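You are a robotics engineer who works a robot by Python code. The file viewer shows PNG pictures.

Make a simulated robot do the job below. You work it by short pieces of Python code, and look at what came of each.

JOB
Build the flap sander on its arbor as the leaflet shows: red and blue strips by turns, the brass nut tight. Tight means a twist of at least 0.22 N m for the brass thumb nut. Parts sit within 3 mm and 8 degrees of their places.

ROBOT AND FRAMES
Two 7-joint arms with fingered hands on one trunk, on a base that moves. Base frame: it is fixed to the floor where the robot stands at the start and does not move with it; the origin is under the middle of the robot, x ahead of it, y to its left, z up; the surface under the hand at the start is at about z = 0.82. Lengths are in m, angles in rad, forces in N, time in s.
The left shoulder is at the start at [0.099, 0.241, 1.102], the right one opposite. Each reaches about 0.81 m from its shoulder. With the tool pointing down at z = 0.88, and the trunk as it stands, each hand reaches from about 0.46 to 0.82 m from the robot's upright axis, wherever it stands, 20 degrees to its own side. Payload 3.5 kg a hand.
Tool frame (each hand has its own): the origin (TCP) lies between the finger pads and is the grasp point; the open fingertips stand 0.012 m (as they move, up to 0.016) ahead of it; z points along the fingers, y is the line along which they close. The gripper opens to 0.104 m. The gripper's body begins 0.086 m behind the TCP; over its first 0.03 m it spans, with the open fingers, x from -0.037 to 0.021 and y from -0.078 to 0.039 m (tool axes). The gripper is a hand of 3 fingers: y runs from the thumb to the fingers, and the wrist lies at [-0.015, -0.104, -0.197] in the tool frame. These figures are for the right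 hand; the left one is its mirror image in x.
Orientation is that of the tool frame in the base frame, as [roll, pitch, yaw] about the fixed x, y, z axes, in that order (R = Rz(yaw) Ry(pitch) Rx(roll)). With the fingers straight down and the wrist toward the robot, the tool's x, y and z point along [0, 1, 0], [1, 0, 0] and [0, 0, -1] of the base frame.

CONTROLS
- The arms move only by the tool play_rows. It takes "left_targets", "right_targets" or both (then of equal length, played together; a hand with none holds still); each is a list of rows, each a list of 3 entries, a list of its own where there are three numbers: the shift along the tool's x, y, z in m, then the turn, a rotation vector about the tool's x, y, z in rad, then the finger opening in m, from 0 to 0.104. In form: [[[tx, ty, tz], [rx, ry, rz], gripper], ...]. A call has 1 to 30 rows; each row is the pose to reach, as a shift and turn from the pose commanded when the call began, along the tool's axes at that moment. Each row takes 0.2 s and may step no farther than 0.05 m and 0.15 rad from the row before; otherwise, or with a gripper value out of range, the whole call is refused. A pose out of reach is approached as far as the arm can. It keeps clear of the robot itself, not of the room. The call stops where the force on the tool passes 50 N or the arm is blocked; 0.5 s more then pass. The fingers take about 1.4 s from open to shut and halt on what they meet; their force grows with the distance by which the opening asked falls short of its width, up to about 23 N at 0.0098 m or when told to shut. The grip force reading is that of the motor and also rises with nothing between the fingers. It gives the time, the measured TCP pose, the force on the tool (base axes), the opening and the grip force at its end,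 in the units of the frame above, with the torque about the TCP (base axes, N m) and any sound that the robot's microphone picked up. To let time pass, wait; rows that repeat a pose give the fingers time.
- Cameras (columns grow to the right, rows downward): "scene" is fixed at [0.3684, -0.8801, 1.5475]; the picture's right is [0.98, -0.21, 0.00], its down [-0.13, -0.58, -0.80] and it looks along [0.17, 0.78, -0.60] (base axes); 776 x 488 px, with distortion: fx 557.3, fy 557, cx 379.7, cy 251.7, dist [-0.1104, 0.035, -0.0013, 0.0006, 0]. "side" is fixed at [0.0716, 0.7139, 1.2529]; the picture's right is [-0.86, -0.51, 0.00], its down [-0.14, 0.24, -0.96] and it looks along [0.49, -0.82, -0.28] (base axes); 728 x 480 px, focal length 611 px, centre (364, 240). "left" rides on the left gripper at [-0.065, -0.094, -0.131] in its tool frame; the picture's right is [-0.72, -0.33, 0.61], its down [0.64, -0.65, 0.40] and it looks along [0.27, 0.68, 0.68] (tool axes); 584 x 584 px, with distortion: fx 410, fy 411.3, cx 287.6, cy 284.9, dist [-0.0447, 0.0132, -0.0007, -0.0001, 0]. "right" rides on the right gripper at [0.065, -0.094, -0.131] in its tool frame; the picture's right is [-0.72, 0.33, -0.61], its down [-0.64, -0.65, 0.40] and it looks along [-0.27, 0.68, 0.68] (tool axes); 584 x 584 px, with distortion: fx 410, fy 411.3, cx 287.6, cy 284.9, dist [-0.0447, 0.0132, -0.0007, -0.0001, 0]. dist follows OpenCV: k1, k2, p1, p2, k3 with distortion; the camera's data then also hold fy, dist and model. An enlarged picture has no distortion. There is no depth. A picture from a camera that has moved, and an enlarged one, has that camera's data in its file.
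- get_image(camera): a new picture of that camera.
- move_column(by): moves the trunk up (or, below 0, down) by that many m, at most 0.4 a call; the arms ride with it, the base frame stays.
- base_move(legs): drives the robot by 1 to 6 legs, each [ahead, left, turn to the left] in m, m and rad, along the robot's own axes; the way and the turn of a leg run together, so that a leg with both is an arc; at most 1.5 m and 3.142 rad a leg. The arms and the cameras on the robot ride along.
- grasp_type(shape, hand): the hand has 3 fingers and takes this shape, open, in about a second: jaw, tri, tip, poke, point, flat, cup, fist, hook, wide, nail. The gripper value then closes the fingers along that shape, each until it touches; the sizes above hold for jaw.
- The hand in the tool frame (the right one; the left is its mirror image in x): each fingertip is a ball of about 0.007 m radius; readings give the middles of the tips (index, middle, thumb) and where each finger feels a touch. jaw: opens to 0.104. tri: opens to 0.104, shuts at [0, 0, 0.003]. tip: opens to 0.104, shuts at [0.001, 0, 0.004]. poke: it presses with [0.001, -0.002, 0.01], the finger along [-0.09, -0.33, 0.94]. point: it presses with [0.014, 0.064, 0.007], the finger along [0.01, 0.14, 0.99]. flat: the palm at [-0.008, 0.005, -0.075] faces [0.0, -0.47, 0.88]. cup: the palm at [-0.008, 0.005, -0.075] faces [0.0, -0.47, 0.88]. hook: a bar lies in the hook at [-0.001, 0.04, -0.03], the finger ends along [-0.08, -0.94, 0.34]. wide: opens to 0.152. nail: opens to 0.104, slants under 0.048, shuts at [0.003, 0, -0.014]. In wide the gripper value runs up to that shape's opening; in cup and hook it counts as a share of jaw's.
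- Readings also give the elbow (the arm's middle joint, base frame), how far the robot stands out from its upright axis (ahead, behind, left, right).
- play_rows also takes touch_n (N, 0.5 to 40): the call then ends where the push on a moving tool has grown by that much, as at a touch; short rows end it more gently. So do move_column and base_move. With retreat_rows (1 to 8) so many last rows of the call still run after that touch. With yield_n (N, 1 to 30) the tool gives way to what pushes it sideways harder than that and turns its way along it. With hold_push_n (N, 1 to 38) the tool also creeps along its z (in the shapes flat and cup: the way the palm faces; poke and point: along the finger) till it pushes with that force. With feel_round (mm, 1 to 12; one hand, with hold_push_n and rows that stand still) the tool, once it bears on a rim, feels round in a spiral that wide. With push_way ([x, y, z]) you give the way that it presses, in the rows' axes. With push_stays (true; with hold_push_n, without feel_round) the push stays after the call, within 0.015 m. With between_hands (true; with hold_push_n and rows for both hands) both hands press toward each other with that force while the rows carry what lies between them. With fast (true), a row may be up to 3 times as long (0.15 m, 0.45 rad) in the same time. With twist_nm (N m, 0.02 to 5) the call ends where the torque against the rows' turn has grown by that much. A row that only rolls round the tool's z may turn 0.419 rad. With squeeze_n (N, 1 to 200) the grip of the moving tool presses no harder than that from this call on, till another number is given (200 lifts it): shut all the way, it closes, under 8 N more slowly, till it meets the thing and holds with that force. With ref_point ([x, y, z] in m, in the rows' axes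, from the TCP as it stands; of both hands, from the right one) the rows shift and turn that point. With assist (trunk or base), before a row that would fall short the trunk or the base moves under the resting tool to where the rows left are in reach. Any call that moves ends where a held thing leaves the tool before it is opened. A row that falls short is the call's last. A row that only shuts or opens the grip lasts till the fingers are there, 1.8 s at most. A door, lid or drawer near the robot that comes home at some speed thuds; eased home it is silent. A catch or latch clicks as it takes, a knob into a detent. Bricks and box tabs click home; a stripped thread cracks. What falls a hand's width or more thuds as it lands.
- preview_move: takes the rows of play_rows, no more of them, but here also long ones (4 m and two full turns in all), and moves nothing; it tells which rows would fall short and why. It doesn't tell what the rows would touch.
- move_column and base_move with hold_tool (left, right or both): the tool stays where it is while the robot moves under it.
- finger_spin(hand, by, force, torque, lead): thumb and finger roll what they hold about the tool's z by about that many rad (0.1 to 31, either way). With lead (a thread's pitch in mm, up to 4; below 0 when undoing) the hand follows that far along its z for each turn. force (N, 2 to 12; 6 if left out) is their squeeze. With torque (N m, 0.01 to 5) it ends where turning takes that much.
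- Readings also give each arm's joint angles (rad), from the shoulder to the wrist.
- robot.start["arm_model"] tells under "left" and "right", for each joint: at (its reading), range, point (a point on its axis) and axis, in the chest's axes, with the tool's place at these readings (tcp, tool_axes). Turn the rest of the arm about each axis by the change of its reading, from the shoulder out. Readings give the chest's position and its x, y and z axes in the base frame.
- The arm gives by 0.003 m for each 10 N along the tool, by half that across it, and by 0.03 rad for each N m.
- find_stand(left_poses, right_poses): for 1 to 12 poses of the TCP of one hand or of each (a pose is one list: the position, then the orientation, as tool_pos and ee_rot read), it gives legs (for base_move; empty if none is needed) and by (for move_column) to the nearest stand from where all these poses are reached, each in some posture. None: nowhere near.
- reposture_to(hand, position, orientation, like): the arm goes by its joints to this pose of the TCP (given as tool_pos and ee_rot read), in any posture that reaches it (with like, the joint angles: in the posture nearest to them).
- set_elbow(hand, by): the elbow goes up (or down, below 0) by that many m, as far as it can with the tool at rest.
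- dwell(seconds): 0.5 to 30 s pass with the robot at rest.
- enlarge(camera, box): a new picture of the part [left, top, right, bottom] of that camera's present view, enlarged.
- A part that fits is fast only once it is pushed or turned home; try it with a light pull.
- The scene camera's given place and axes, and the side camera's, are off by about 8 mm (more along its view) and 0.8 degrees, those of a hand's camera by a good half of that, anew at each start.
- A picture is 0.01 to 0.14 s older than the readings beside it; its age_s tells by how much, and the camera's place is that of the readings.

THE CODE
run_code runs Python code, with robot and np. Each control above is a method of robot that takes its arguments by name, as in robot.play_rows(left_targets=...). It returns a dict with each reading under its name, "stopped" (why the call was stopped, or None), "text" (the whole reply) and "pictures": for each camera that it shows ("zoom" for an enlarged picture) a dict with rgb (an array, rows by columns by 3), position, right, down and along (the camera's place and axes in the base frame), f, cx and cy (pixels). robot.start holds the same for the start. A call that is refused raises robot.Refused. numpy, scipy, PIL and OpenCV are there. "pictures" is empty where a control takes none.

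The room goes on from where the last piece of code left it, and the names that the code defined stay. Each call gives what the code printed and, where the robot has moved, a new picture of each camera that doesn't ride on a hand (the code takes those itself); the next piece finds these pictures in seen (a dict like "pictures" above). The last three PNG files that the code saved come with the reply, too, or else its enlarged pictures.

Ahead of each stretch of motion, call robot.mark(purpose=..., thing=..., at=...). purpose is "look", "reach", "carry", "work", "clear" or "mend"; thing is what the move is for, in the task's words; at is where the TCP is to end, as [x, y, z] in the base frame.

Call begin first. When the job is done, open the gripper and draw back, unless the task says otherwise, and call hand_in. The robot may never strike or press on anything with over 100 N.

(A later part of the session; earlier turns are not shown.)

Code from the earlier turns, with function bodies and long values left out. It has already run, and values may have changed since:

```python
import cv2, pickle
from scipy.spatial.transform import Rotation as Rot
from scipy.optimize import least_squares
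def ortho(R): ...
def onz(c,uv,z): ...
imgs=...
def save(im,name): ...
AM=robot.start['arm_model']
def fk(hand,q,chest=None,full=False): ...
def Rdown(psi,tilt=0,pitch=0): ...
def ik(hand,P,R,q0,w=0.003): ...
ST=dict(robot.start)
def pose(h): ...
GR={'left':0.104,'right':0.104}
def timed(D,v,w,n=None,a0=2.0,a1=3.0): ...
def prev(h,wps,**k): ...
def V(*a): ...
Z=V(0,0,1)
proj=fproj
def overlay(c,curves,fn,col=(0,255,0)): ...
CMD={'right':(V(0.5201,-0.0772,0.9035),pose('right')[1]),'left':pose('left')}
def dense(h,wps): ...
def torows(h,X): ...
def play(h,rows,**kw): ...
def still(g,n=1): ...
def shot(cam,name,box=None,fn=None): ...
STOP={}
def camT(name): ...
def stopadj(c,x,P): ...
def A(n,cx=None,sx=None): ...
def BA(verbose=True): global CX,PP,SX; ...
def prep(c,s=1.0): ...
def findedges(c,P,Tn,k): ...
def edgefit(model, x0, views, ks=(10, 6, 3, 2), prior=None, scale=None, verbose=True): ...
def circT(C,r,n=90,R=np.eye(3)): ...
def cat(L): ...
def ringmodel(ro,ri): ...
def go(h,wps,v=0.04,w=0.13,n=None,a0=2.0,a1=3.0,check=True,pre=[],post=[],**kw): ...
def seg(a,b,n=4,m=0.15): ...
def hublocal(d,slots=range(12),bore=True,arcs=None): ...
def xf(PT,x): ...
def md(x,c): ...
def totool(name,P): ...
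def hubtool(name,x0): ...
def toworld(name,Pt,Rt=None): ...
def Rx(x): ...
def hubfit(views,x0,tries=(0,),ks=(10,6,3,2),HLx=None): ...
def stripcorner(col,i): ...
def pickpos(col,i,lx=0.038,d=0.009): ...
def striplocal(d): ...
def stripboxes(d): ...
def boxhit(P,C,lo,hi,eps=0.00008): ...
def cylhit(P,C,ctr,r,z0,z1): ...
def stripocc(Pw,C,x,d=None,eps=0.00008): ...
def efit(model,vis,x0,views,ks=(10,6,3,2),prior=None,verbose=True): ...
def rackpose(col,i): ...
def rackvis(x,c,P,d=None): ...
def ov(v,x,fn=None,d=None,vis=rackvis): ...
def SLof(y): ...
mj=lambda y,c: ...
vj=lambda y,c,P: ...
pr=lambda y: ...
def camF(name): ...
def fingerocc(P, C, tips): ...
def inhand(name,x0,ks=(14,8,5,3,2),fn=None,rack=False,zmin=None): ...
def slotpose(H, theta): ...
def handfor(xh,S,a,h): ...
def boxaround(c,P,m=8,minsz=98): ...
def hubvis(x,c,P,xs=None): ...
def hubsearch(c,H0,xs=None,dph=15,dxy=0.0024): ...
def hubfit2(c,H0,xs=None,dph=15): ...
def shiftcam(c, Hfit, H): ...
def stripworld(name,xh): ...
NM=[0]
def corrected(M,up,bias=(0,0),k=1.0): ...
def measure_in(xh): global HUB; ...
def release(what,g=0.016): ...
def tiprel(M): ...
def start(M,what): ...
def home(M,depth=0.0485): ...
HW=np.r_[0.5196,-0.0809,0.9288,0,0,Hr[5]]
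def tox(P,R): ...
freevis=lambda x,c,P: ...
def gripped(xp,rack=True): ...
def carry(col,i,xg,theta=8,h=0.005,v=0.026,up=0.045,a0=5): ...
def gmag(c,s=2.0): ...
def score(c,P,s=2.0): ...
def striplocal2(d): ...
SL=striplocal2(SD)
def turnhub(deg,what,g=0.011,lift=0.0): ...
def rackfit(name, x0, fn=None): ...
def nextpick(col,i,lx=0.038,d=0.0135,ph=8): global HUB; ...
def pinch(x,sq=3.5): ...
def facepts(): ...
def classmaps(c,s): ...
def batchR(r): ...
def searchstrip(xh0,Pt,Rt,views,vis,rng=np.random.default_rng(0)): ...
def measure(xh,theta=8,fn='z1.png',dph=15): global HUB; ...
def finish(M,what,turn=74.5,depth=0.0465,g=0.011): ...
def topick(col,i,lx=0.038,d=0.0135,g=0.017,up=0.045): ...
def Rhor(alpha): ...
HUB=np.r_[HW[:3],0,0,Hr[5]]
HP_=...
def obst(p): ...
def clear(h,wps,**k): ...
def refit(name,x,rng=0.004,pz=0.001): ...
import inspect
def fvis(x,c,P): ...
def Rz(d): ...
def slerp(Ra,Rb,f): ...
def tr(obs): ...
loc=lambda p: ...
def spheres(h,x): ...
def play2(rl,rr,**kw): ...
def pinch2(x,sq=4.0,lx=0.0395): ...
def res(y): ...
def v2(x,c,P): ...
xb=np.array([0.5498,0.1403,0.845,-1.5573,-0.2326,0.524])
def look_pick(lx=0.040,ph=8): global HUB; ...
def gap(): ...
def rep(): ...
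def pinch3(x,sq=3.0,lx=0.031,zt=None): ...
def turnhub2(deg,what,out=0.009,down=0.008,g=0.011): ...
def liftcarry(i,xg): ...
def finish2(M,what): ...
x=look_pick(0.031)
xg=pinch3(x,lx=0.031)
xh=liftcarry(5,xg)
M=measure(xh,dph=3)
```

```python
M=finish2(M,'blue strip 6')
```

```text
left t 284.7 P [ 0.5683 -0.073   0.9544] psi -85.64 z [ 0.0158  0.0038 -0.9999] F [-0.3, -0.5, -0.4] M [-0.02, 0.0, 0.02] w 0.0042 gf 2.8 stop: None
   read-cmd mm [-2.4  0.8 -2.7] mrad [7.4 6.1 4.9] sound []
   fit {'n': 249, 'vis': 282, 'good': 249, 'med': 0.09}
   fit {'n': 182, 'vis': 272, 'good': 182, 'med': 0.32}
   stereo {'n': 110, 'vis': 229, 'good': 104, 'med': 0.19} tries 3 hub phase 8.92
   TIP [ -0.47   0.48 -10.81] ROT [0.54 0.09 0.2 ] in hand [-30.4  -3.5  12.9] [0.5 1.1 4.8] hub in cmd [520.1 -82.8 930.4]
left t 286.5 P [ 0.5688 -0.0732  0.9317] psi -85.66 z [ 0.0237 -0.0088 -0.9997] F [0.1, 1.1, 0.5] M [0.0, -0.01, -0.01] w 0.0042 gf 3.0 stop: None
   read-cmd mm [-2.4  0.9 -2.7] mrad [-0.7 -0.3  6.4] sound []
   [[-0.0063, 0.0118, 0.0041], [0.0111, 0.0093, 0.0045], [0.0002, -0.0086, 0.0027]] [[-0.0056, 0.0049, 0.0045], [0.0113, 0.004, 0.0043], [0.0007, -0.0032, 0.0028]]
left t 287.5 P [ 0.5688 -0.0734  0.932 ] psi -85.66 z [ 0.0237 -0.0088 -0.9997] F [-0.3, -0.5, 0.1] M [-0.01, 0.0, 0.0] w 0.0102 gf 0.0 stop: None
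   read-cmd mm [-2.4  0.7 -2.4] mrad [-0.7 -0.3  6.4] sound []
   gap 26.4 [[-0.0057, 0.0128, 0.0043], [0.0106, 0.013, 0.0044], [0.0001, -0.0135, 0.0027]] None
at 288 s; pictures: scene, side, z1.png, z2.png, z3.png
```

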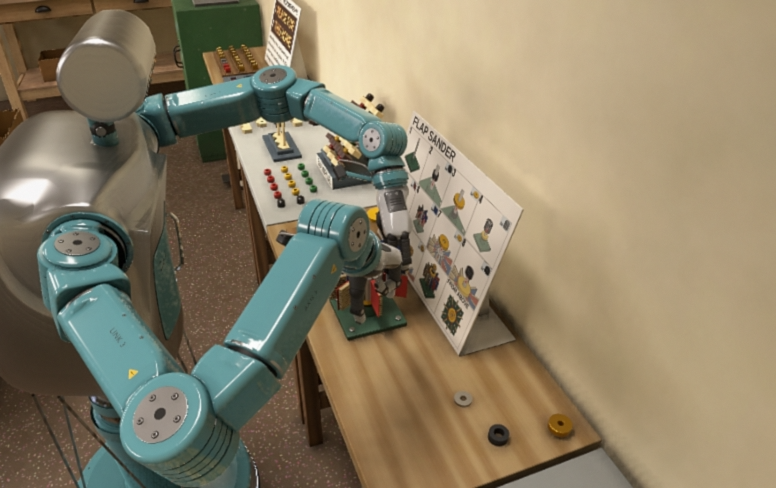

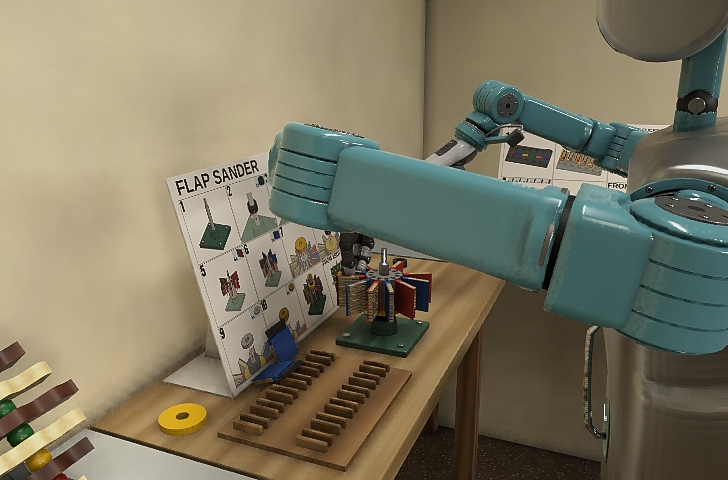

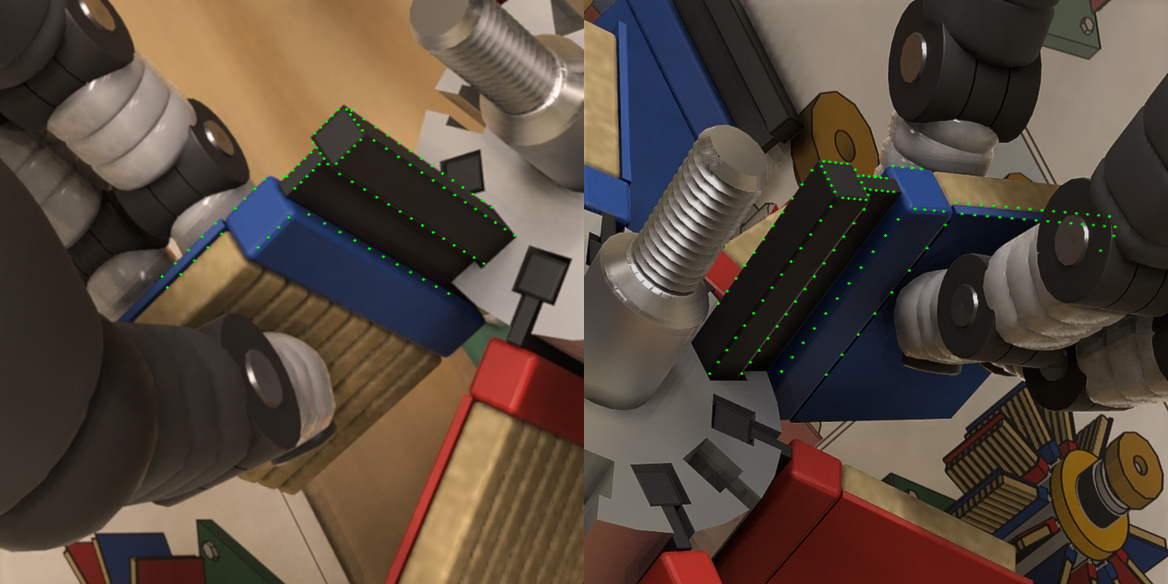

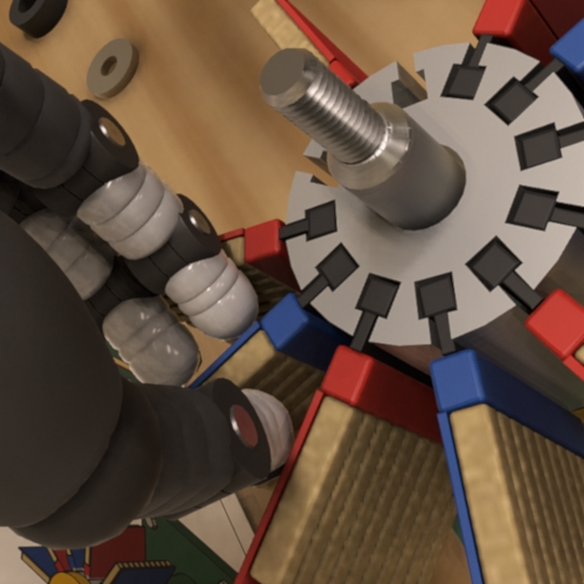

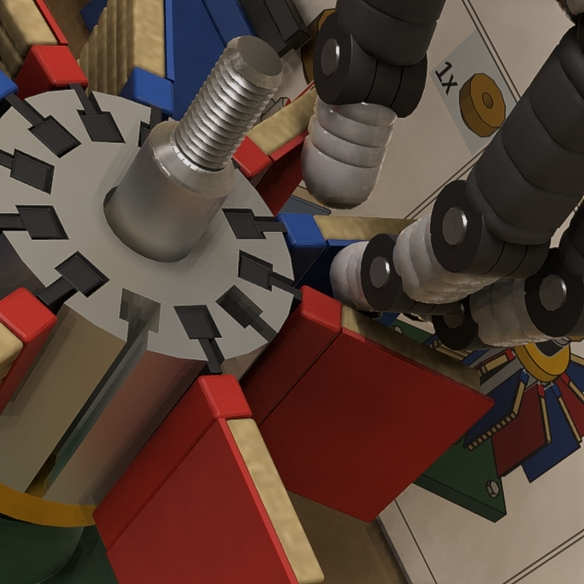

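```python
turnhub2(73.3-np.degrees(HUB[5]),'hub turned to the next slot',out=0.009,down=0.007)
shot('side','e1s',[235,310,325,400],'a1.png'); shot('right','e1r',[85,20,235,170],'a2.png'); STOP['e1r']=('r',67.3)
c=imgs['d2l'][1]; save(cv2.resize(c['rgb'][420:584,310:560],None,fx=4,fy=4,interpolation=cv2.INTER_CUBIC),'a3.png')
```

```text
left t 290.8 P [ 0.5369 -0.0203  0.9264] psi -21.66 z [ 0.0174  0.0125 -0.9998] F [-0.2, 0.6, -0.1] M [0.01, -0.02, 0.02] w 0.0104 gf 0.1 stop: None
   read-cmd mm [-1.   2.5 -1. ] mrad [-5.1  0.2 -0.3] sound []
   gap 26.4 [[-0.0057, 0.0128, 0.0043], [0.0106, 0.013, 0.0044], [0.0001, -0.0135, 0.0027]] None
at 291 s; pictures: scene, side, a1.png, a2.png, a3.png
```

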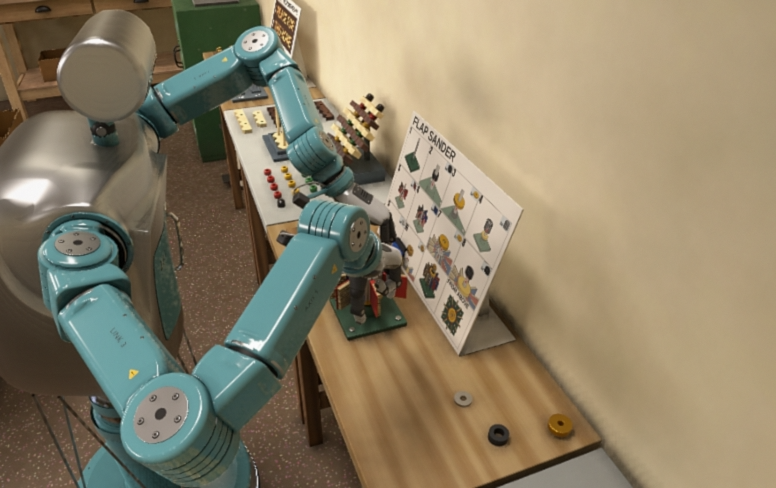

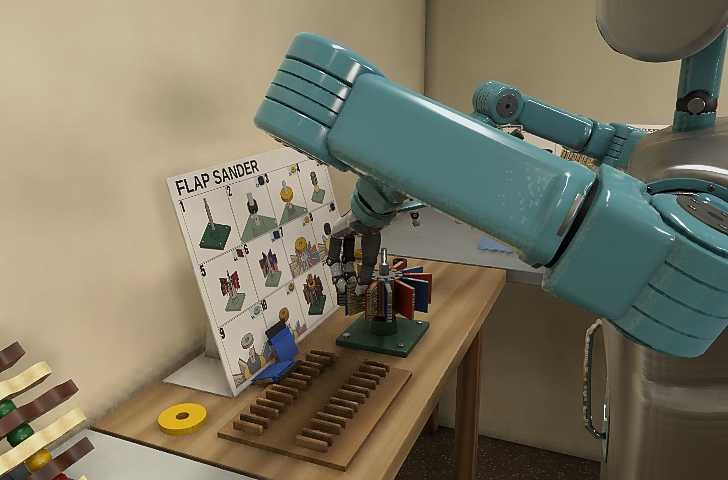

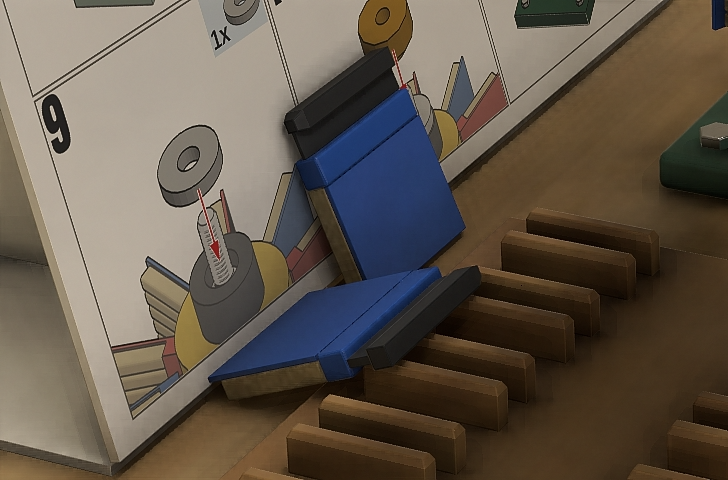

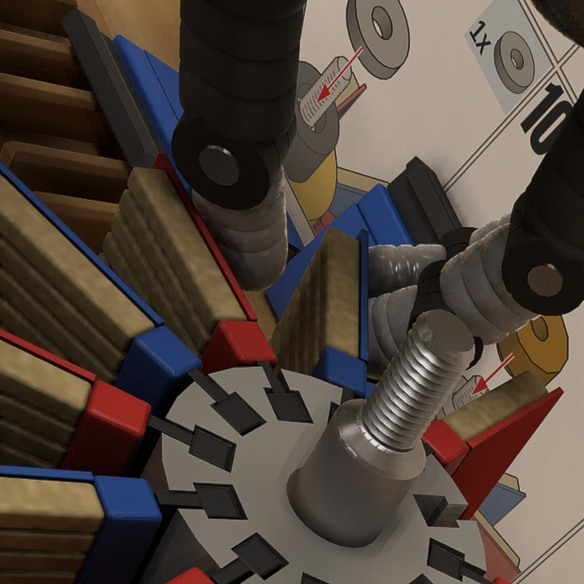

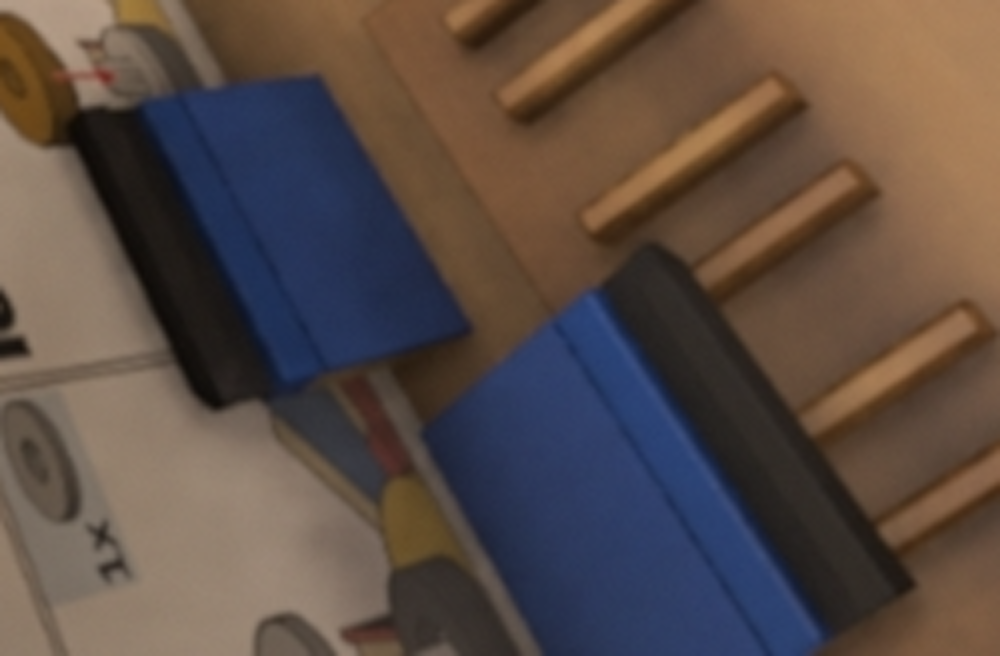

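```python
cl=A('d2l'); cs=A('e1s'); cr=A('d2r')
Lp=np.array([[0.0549,-0.004,0],[0.0549,-0.004,-0.0499],[0.0184,-0.004,0],[0.0184,-0.004,-0.0499]])
Lu=(np.array([[318,75],[472,328],[183,95],[327,372]])+0.5)/4-0.5+[310,420]
Su=np.array([[465,230],[421,117],[325,187]])
R0=np.c_[V(-0.4,-0.06,-0.91),V(0.9,0.13,-0.41),V(0.14,-0.99,0)]; R0=ortho(R0)
x0=tox(V(0.63,0.04,0.87),R0)
def res(y): return np.r_[(proj(cl,Lp@Rx(y).T+y[:3])-Lu).ravel()*4,(proj(cs,Lp[[0,2,3]]@Rx(y).T+y[:3])-Su).ravel()*0.5]
s=least_squares(res,x0,x_scale=0.001); y=s.x; print(np.round(s.fun,1),y); print(np.round(Rx(y),3))
xF2=efit(lambda x,c:xf(SL,x),fvis,y,[cl,cs],ks=(3,2),prior=lambda q:np.r_[(q[:3]-y[:3])/0.001,(q[3:]-y[3:])/0.02]); print(xF2); print(np.round(Rx(xF2),3))
K=np.array([[0,0,0],[0,0,-0.05],[0.014,0,0],[0.014,0,-0.05],[0.055,-0.003,0],[0.055,-0.003,-0.05]])
print(np.round(K@Rx(xF2).T+xF2[:3],4))
xF1=efit(lambda x,c:xf(SL,x),fvis,xb,[cs,A('d1lz')],ks=(8,5,3,2),prior=lambda q:np.r_[(q[:3]-xb[:3])/0.001,(q[3:]-xb[3:])/0.02]); print(xF1); print(np.round(K@Rx(xF1).T+xF1[:3],4))
def both(c):
    Ps=[xf(SL,x)[0][fvis(x,c,xf(SL,x)[0])] for x in (xF1,xF2)]; return overlay(c,Ps,None)
save(both(cs),'a1.png'); save(both(cr),'a2.png')
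la=V(0.6593,-0.2312,0.8207); lu=V(0.6017,0.1865,0.82)-la; lw=V(0.7388,-0.218,1.114)-la; ln=np.cross(lw,lu); ln/=np.linalg.norm(ln); print(ln)
print('dist to leaflet',np.round(1000*((K@Rx(xF2).T+xF2[:3]-la)@ln),1),np.round(1000*((K@Rx(xF1).T+xF1[:3]-la)@ln),1))
```

```text
[ 0.4 -0.8  0.9  2.7 -4.4 -2.5  1.3  0.4  1.1  1.1 -0.1  0.4  1.6  3. ] [ 0.6254  0.0414  0.8716  1.5418  0.2009 -1.8184]
[[-0.363  0.923  0.129]
 [-0.062  0.114 -0.991]
 [-0.93  -0.368  0.016]]
   fit {'n': 161, 'vis': 340, 'good': 157, 'med': 0.17}
[ 0.6259  0.0412  0.8714  1.5446  0.1971 -1.8317]
[[-0.374  0.919  0.127]
 [-0.06   0.112 -0.992]
 [-0.926 -0.378  0.014]]
[[0.6259 0.0412 0.8714]
 [0.6196 0.0908 0.8707]
 [0.6207 0.0403 0.8584]
 [0.6143 0.0899 0.8577]
 [0.6026 0.0375 0.8216]
 [0.5963 0.0871 0.8209]]
   fit {'n': 204, 'vis': 378, 'good': 175, 'med': 0.22}
[ 0.5501  0.1406  0.8463 -1.5475 -0.2295  0.526 ]
[[0.5501 0.1406 0.8463]
 [0.5574 0.0911 0.8459]
 [0.563  0.1425 0.8411]
 [0.5703 0.0931 0.8408]
 [0.6017 0.1484 0.8287]
 [0.6091 0.0989 0.8284]]
[-0.9553 -0.1313  0.2648]
dist to leaflet [ 9.6  8.9 11.2 10.6 19.1 18.5] [62.3 61.7 48.4 47.8  7.3  6.7]
at 291 s; pictures: a1.png, a2.png
```

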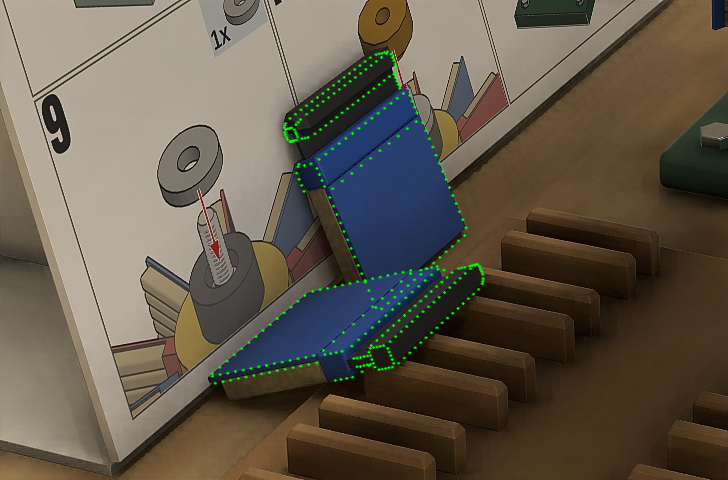

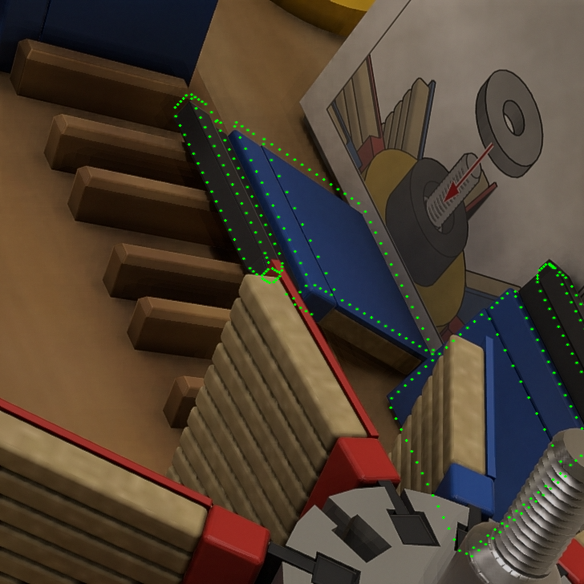

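```python
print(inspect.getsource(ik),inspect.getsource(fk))
print([(j['range']) for j in robot.start['arm_model']['right']['joints']] if 'joints' in robot.start['arm_model']['right'] else robot.start['arm_model']['right'])
def endgrip(x,lx,beta,index_top=True,ly=-0.0005):
    # pinch across top and bottom ends; beta: angle of tool z from the strip's outward axis toward its bristle side
    Rs=Rx(x); y=Rs[:,2]*(1 if index_top else -1); b=np.radians(beta); z=np.cos(b)*Rs[:,0]+np.sin(b)*Rs[:,1]
    R=np.c_[np.cross(y,z),y,z]; return x[:3]+Rs@V(lx,ly,-0.025)-0.0035*z,R
def far(h,P,R,g=0.06):
    P0,R0_=CMD[h]; return [(R0_.T@(P-P0)).tolist(),Rot.from_matrix(R0_.T@R).as_rotvec().tolist(),g]
for nm,x,lx,be,it in (('F1',xF1,0.018,45,True),('F2 idx top',xF2,0.024,20,True),('F2 idx top',xF2,0.024,30,True),('F2 thumb top',xF2,0.024,-10,False)):
    for sg in (1,):
        P,R=endgrip(x,lx,be,it); print(nm,be,P,np.round(R[:,2],2),'wrist',np.round(P+R@V(-0.015,-0.104,-0.197),3),'cam',np.round(P+R@V(0.065,-0.094,-0.131),3))
        print('  ',robot.find_stand(right_poses=[list(P)+list(Rot.from_matrix(R).as_euler('xyz'))])['text'])
```

```text
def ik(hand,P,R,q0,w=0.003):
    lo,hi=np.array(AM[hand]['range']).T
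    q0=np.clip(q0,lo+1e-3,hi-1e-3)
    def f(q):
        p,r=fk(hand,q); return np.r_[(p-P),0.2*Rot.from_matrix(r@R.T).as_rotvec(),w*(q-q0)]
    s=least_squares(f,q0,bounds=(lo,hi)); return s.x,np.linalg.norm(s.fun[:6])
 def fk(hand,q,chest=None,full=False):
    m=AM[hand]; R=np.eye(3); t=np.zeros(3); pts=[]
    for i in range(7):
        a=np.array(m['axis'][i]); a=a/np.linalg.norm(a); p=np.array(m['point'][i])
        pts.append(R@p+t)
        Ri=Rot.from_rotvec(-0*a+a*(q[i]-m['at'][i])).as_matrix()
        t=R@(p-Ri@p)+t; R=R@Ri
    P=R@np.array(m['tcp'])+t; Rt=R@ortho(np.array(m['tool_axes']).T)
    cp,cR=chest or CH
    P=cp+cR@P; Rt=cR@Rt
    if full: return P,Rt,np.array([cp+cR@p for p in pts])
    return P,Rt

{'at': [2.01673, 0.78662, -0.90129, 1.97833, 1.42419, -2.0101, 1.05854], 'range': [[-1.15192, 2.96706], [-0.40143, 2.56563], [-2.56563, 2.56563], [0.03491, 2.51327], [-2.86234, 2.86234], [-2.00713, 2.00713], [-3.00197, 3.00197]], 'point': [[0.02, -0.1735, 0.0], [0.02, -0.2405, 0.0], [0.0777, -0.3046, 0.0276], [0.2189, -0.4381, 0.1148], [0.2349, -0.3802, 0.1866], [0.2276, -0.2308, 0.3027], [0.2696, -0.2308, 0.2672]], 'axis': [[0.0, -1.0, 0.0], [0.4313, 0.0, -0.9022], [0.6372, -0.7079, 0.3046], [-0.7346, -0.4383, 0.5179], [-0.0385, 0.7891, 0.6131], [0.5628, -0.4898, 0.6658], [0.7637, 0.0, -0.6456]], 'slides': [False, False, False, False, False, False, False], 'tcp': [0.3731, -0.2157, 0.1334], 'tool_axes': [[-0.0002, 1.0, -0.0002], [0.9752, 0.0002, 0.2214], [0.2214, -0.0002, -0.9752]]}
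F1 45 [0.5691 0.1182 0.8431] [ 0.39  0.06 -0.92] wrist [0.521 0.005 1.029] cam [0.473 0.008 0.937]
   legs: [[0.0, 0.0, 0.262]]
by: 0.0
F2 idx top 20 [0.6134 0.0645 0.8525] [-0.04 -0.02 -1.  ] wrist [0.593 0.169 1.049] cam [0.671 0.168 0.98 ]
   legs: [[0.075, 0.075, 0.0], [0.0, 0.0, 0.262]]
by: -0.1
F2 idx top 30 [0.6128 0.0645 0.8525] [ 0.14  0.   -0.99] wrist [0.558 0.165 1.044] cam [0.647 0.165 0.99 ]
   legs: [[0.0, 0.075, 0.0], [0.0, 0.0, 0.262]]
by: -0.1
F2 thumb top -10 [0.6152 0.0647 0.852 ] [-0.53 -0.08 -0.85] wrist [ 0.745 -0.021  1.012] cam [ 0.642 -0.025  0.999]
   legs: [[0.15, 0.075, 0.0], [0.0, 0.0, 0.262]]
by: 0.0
at 291 s; pictures: scene, side
```

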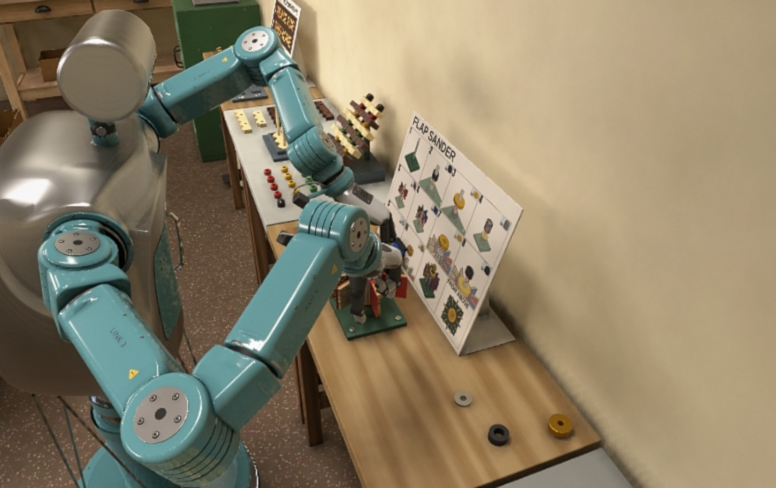

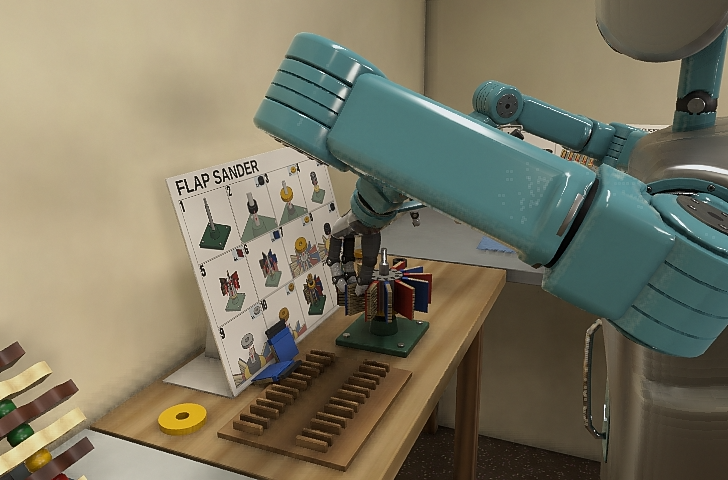

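```python
def iks(h,P,R,n=12):
    lo,hi=np.array(AM[h]['range']).T; out=[]; rs=np.random.RandomState(0)
    q0=np.array(ST[h+'_joint angles'])
    for k in range(n):
        q,e=ik(h,P,R,q0 if k==0 else np.clip(q0+rs.randn(7)*0.9,lo,hi),w=0.0005)
        if e<0.002: out.append((np.minimum(q-lo,hi-q).min(),q,fk(h,q,full=True)[2][3]))
    return sorted(out,key=lambda o:-o[0])
for nm,x,lx,be,it in (('F1',xF1,0.018,45,True),('F1',xF1,0.018,55,True),('F1',xF1,0.018,68,True),('F2 idx top',xF2,0.024,52,True),('F2 idx top',xF2,0.024,65,True),('F2 idx top',xF2,0.024,75,True),('F2 thumb top',xF2,0.024,30,False)):
    P,R=endgrip(x,lx,be,it); print(nm,be,P,np.round(R[:,2],2),'wrist',np.round(P+R@V(-0.015,-0.104,-0.197),3),'cam',np.round(P+R@V(0.065,-0.094,-0.131),3))
    for o in iks('right',P,R)[:2]: print('    ',round(o[0],2),np.round(o[1],2),np.round(o[2],2))
P,R=endgrip(xF1,0.018,50,True); P0,R0_=CMD['right']
wps=[(V(0.49,-0.14,1.04),slerp(R0_,R,0.3),0.064),(V(0.52,0.05,1.02),slerp(R0_,R,0.85)),(P-0.10*R[:,2],R),(P-0.04*R[:,2],R),(P,R)]
prev('right',wps,v=0.04); clear('right',wps)
```

```text
F1 45 [0.5691 0.1182 0.8431] [ 0.39  0.06 -0.92] wrist [0.521 0.005 1.029] cam [0.473 0.008 0.937]
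     0.51 [ 1.61  0.11 -1.56  1.31  1.43 -0.76 -0.66] [ 0.4  -0.25  1.05]
     0.51 [ 1.68  0.11 -1.67  1.31  1.51 -0.69 -0.65] [ 0.4  -0.24  1.07]
F1 55 [0.5697 0.1182 0.8433] [ 0.23  0.04 -0.97] wrist [0.555 0.01  1.038] cam [0.491 0.011 0.955]
     0.43 [ 1.66  0.03 -1.6   1.1   1.77 -0.85 -0.84] [ 0.4  -0.22  1.07]
     0.43 [ 1.59  0.03 -1.47  1.1   1.63 -0.93 -0.83] [ 0.39 -0.22  1.05]
F1 68 [0.5705 0.1184 0.8434] [ 0.    0.01 -1.  ] wrist [0.6   0.016 1.04 ] cam [0.519 0.015 0.973]
     0.25 [ 1.64 -0.15 -1.52  0.66  1.98 -1.12 -1.05] [ 0.39 -0.17  1.06]
     0.24 [ 1.59 -0.16 -1.37  0.66  1.81 -1.18 -1.03] [ 0.39 -0.17  1.05]
F2 idx top 52 [0.6116 0.0643 0.8521] [ 0.49  0.05 -0.87] wrist [0.488 0.156 1.014] cam [0.591 0.158 0.997]
F2 idx top 65 [0.611  0.0642 0.8516] [ 0.67  0.08 -0.73] wrist [0.454 0.151 0.985] cam [0.558 0.154 0.991]
     0.05 [ 1.39 -0.36 -1.45  0.95  0.21 -1.91  2.82] [ 0.35 -0.11  1.  ]
     0.05 [ 1.38 -0.36 -1.43  0.95  0.18 -1.91  2.81] [ 0.35 -0.11  1.  ]
F2 idx top 75 [0.6105 0.0641 0.8511] [ 0.79  0.09 -0.6 ] wrist [0.433 0.148 0.957] cam [0.534 0.151 0.981]
     0.08 [ 1.3  -0.33 -1.46  1.03  0.   -1.91  2.92] [ 0.34 -0.12  0.98]
     0.08 [ 1.29 -0.33 -1.45  1.03 -0.01 -1.91  2.91] [ 0.34 -0.12  0.98]
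F2 thumb top 30 [0.6128 0.0645 0.8525] [ 0.14  0.   -0.99] wrist [ 0.614 -0.038  1.051] cam [ 0.543 -0.038  0.975]
     0.41 [ 1.67  0.01 -1.51  0.8   1.92 -1.06 -1.09] [ 0.4  -0.21  1.07]
     0.4 [ 1.61  0.   -1.36  0.8   1.76 -1.13 -1.07] [ 0.4  -0.21  1.05]
15 rows
right hand would fall short: row 7, 8, 9, 10, 11, 12, 13, 14, 15 (row 7: the arm would meet the other arm; short by 0.037 m and 0.105 rad; no clear posture reaches the last pose from here; it does with the base 0.071 m ahead and -0.071 to the left; with assist the robot looks for a place from which the rows are in reach)
right fingertips at the last pose, as now bent (base frame): [[0.566, 0.155, 0.839], [0.564, 0.113, 0.89], [0.576, 0.08, 0.84]]
   clearance {'wheel': (np.float64(-0.001), 'cam'), 'arbor': (np.float64(0.053), 'wrist'), 'leaflet': (np.float64(0.043), 'fingers'), 'table': (np.float64(0.031), 'fingers')}
at 291 s; pictures: scene, side
```

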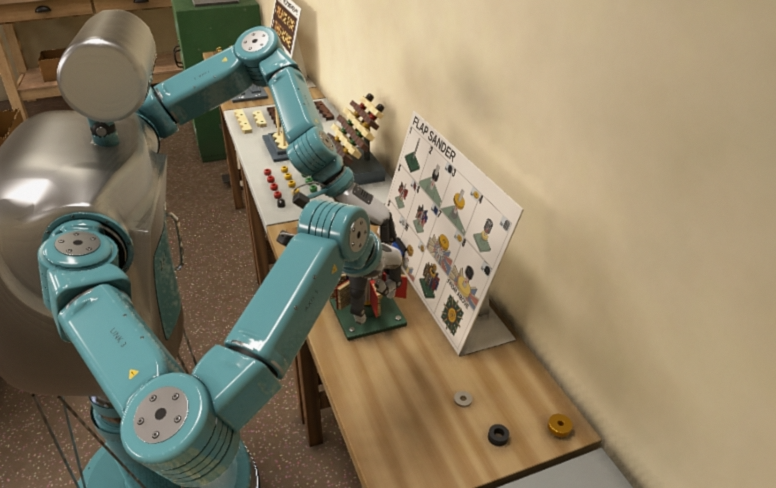

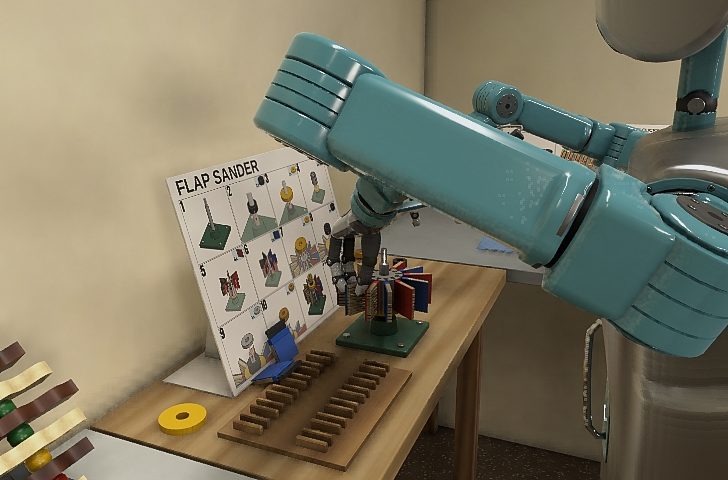

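```python
HP_[0]=(HP_[0][0],0.02,'cam')
def plan2(wl,wr,vl=0.035,vr=0.035,w=0.13,dl=0,dr=0,al=(2,4),ar=(2,4),nl=None,nr=None):
    X={}
    for h,wp,v,d,a,n in (('left',wl,vl,dl,al,nl),('right',wr,vr,dr,ar,nr)):
        x=timed(dense(h,wp),v,w,n,*a); X[h]=np.vstack([np.tile(np.r_[CMD[h][0],0,0,0,GR[h]],(d,1)),x])
    N=max(len(x) for x in X.values()); print('rows',{h:len(x) for h,x in X.items()})
    for h in X: X[h]=np.vstack([X[h],np.tile(X[h][-1],(N-len(X[h]),1))])
    rl,rr=torows('left',X['left']),torows('right',X['right'])
    t=robot.preview_move(left_targets=rl,right_targets=rr)['text']; print(t.split('\n')[0])
    clear('left',wl); clear('right',wr)
    d=[min((round(float(np.linalg.norm(p-q)-r-s),3),n,m) for p,r,n in spheres('left',X['left'][i]) for q,s,m in spheres('right',X['right'][i])) for i in range(N)]
    print('   hands apart',min(d),int(np.argmin([e[0] for e in d])))
    return rl,rr,'every row is in reach' in t
PG,RG=endgrip(xF1,0.0165,58,True)
P,R=CMD['left']; LW=(V(0.47,0.25,1.0),Rdown(-70))
wl=[(P+0.05*Z,R,0.011),(V(0.52,0.08,1.0),slerp(R,LW[1],0.5),0.016),(LW[0],LW[1],0.016)]
P0,R0_=CMD['right']
wr=[(V(0.495,-0.15,1.04),slerp(R0_,RG,0.3),0.062),(V(0.53,0.06,1.03),slerp(R0_,RG,0.9),0.058),(PG-0.11*RG[:,2],RG,0.058),(PG-0.045*RG[:,2],RG,0.058)]
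rl,rr,ok=plan2(wl,wr,vl=0.04,vr=0.04,dr=4)
print(PG,RG)
```

```text
rows {'left': 12, 'right': 19}
every row is in reach
   clearance {'wheel': (np.float64(0.01), 'fingers'), 'arbor': (np.float64(0.041), 'knuckles'), 'leaflet': (np.float64(0.073), 'fingers'), 'table': (np.float64(0.119), 'fingers')}
   clearance {'wheel': (np.float64(0.057), 'cam'), 'arbor': (np.float64(0.067), 'fingers'), 'leaflet': (np.float64(0.06), 'fingers'), 'table': (np.float64(0.077), 'fingers')}
   hands apart (0.054, 'fingers', 'knuckles') 15
[0.5685 0.1181 0.8439] [[-0.9734 -0.1467  0.1759]
 [-0.1432  0.9892  0.0324]
 [-0.1787  0.0063 -0.9839]]
at 291 s; pictures: scene, side
```

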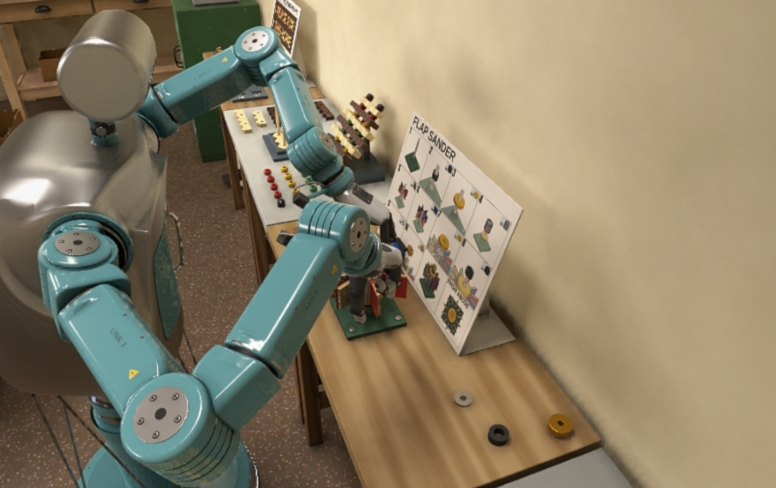

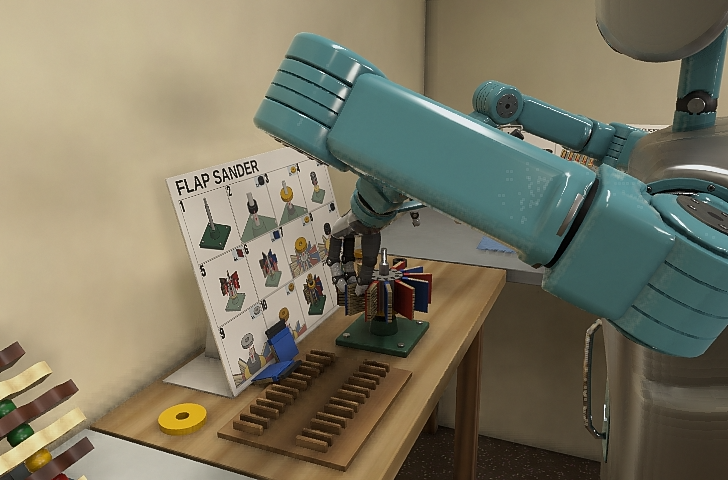

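```python
shot('right','Hph',[105,85,245,225]); STOP['Hph']=('r',67.3)
H=hubfit2(A('Hph'),np.r_[0.5202,-0.0812,0.9287,0,0,np.radians(8)]); HUB=np.r_[HW[:3],0,0,H[5]]; print(np.degrees(H[5]))
robot.mark(purpose='mend',thing='fallen blue strip, lying',at=PG.tolist())
r=play2(rl,rr)
def stereo(x,tag,ks=(20,14,8,5,3,2),vis=None):
    out=[];ims=[]; vis=vis or fvis
    for cam in ('right','left'):
        n=tag+cam[0]; shot(cam,n); b=np.array(boxaround(A(n),xf(SL,x)[0],25),float)
        for k in (0,1):
            if b[k]<0: b[[k,k+2]]-=b[k]
            if b[k+2]>584: b[[k,k+2]]-=b[k+2]-584
        shot(cam,n+'z',b); c=A(n+'z')
        y=efit(lambda x,c:xf(SL,x),vis,x,[c],ks=ks,prior=lambda q:np.r_[(q[:3]-x[:3])/0.002,(q[3:]-x[3:])/0.03]); print('  ',cam,np.round(y[:3],4),np.round(1000*(y-x)[:3],1),np.round(np.degrees(y-x)[3:],1))
        out.append(y); ims.append(ov(c,y,None,None,vis))
    save(np.hstack(ims),'a1.png'); return out
xr,xl=stereo(xF1,'f1'); save(imgs['f1r'][1]['rgb'],'a2.png'); save(imgs['f1l'][1]['rgb'],'a3.png')
print(ST['right_fingertips'])
```

```text
fit {'n': 268, 'vis': 306, 'good': 268, 'med': 0.11}
6.634377034488684
left t 295.1 P [0.4667 0.2508 0.9978] psi -69.77 z [ 0.0028 -0.0017 -1.    ] F [0.6, -0.5, -0.7] M [0.0, 0.02, 0.01] w 0.0166 gf 0.0 stop: None
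   read-cmd mm [-3.3  0.8 -2.2] mrad [-1.7 -2.8  3.9] sound []
right t 295.1 P [0.5618 0.1172 0.8883] psi 98.25 z [ 0.1758  0.028  -0.984 ] F [0.3, 0.3, -0.9] M [0.02, -0.02, -0.01] w 0.0584 gf 0.0 stop: None
   read-cmd mm [1.2 0.6 0.1] mrad [-3.8  0.1 -3.1] sound []
   fit {'n': 87, 'vis': 167, 'good': 82, 'med': 0.32}
   right [0.5519 0.14   0.8464] [ 1.8 -0.6  0.2] [-1.2  1.2 -0.1]
   fit {'n': 61, 'vis': 189, 'good': 51, 'med': 0.29}
   left [0.5496 0.1415 0.8462] [-0.5  0.9 -0.1] [ 0.5 -0.5  1.6]
[[-0.0001, 0.0357, 0.0039], [-0.0102, -0.0042, -0.0474], [0.0002, -0.0371, 0.0033]]
at 295 s; pictures: scene, side, a1.png, a2.png, a3.png
```

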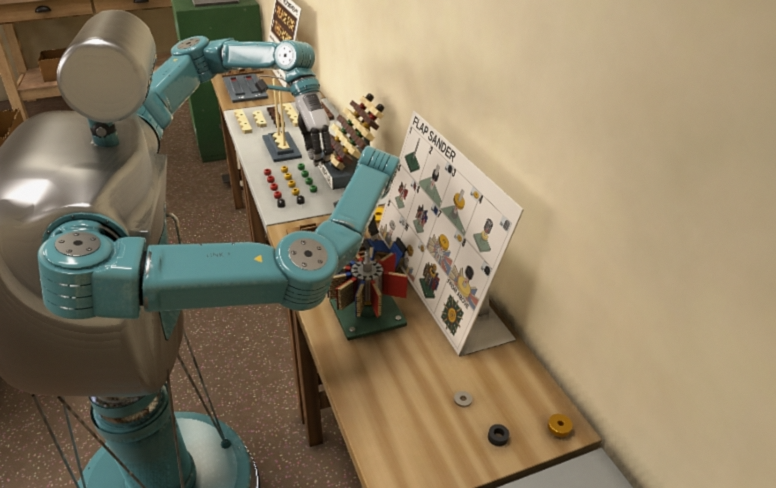

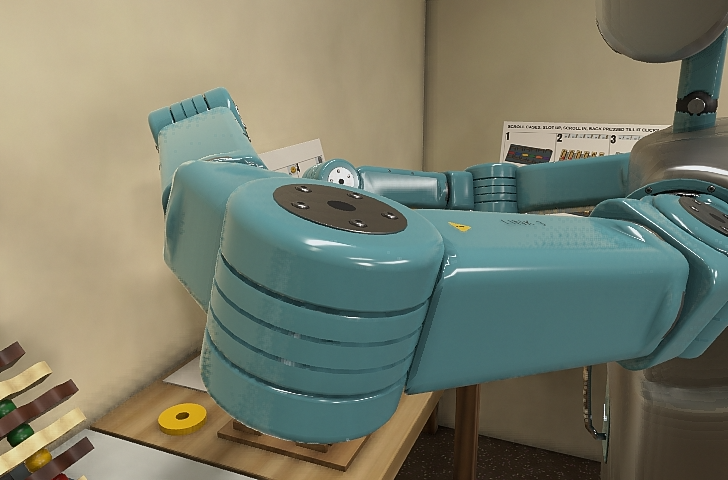

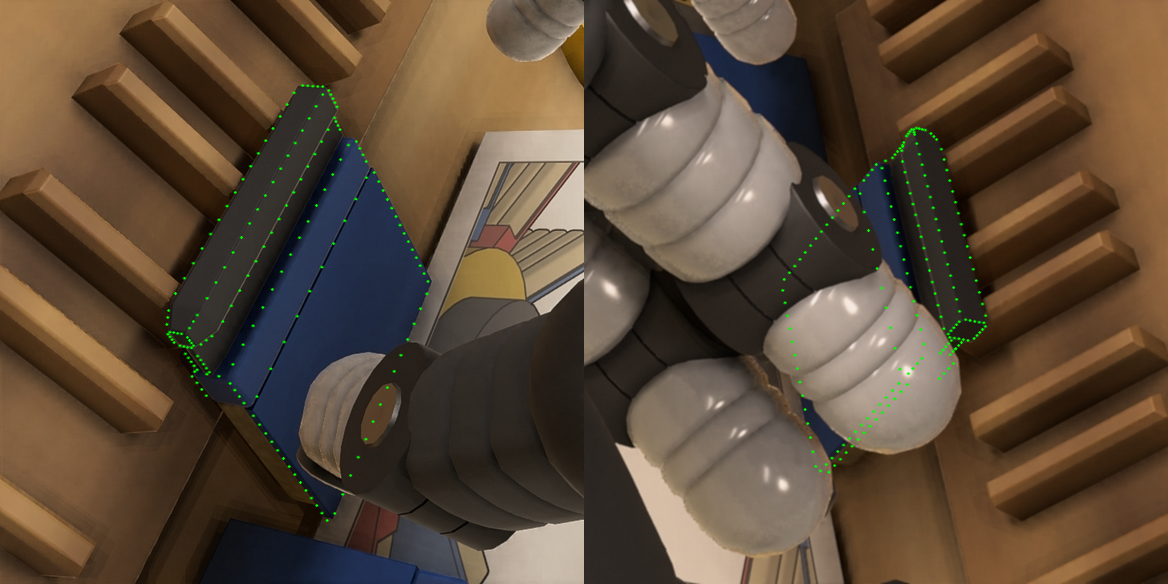

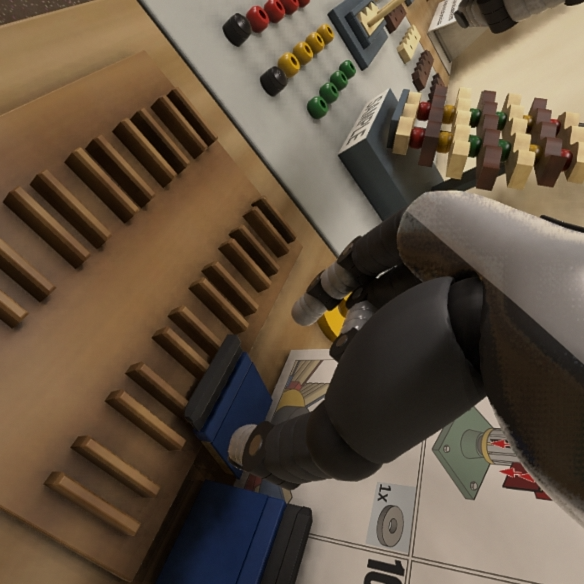

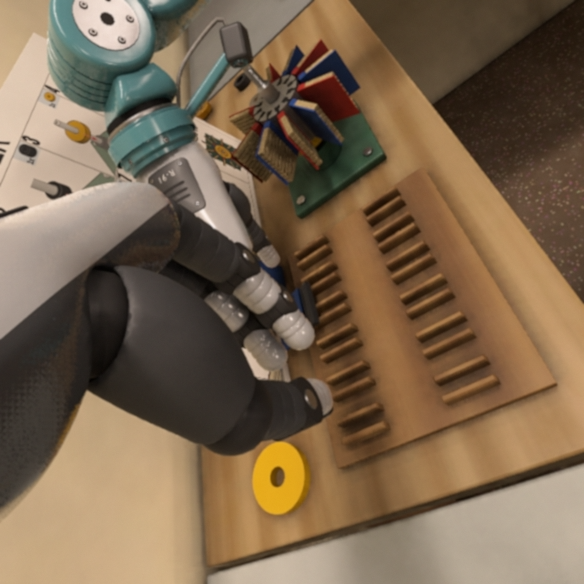

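```python
c=A('f1rz')
xx=xr.copy(); xx[3:]=(xr[3:]+xF1[3:])/2
loc=lambda p,x: np.round(1000*Rx(x).T@(p-x[:3]),1)
for uv in ((160,400),(170,420),(158,430)): p=onz(c,np.array(uv,float),0.8395); p=np.ravel(p); print(p,loc(p,xx))
PG,RG2=endgrip(xx,0.0168,58,True,ly=-0.0005)
Pr,Rr=pose('right'); d=Rr.T@(PG-Pr); print(PG,d,np.degrees(Rot.from_matrix(Rr.T@RG2).as_rotvec()))
print('thumb centre',PG+Rr@V(0,-0.0365,0.0033),loc(PG+Rr@V(0,-0.0365,0.0033),xx))
```

```text
[0.5652 0.0855 0.8395] [  7.8   4.5 -55.8]
[0.5685 0.0846 0.8395] [ 10.8   3.3 -57.2]
[0.5679 0.0822 0.8395] [  9.9   3.6 -59.4]
[0.5704 0.1173 0.8441] [-0.0005 -0.0012  0.045 ] [0.3157 0.3497 0.2008]
thumb centre [0.5762 0.0813 0.8408] [ 16.9  -0.6 -61.5]
at 295 s; pictures: none, as the robot has not moved
```

```python
rows=[[[d[0]*min(1,2*f),d[1]*min(1,2*f),d[2]*f],[0,0,0],0.058] for f in (0.15,0.42,0.68,0.86,0.96,1.0)]
r=play('right',rows,touch_n=2.5); print(ST['right_fingertips'],ST.get('right_touch'))
xr,xl=stereo(xx,'f2',ks=(10,8,5,3,2))
Pr,Rr=pose('right')
for t in ST['right_fingertips']: print(loc(Pr+Rr@np.array(t),xr))
```

```text
right t 297.5 P [0.5694 0.1161 0.8444] psi 98.25 z [ 0.1758  0.028  -0.984 ] F [0.1, -0.3, 0.1] M [0.02, 0.0, 0.0] w 0.0584 gf 0.1 stop: None
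   read-cmd mm [ 0.2 -0.8  0.4] mrad [-3.8  0.1 -3.1] sound []
[[-0.0001, 0.0357, 0.0039], [-0.0102, -0.0042, -0.0474], [0.0002, -0.0371, 0.0033]] None
   fit {'n': 105, 'vis': 167, 'good': 93, 'med': 0.25}
   right [0.5517 0.1407 0.8453] [-0.2  0.7 -1.2] [-0.1 -0.2 -0. ]
   fit {'n': 44, 'vis': 188, 'good': 42, 'med': 0.11}
   left [0.5503 0.1411 0.8455] [-1.6  1.2 -1. ] [-1.   0.2 -3.4]
[15.4 -1.3  8.9]
[ -3.2 -49.9 -31.4]
[ 15.1  -1.3 -63.9]
at 298 s; pictures: scene, side, a1.png
```

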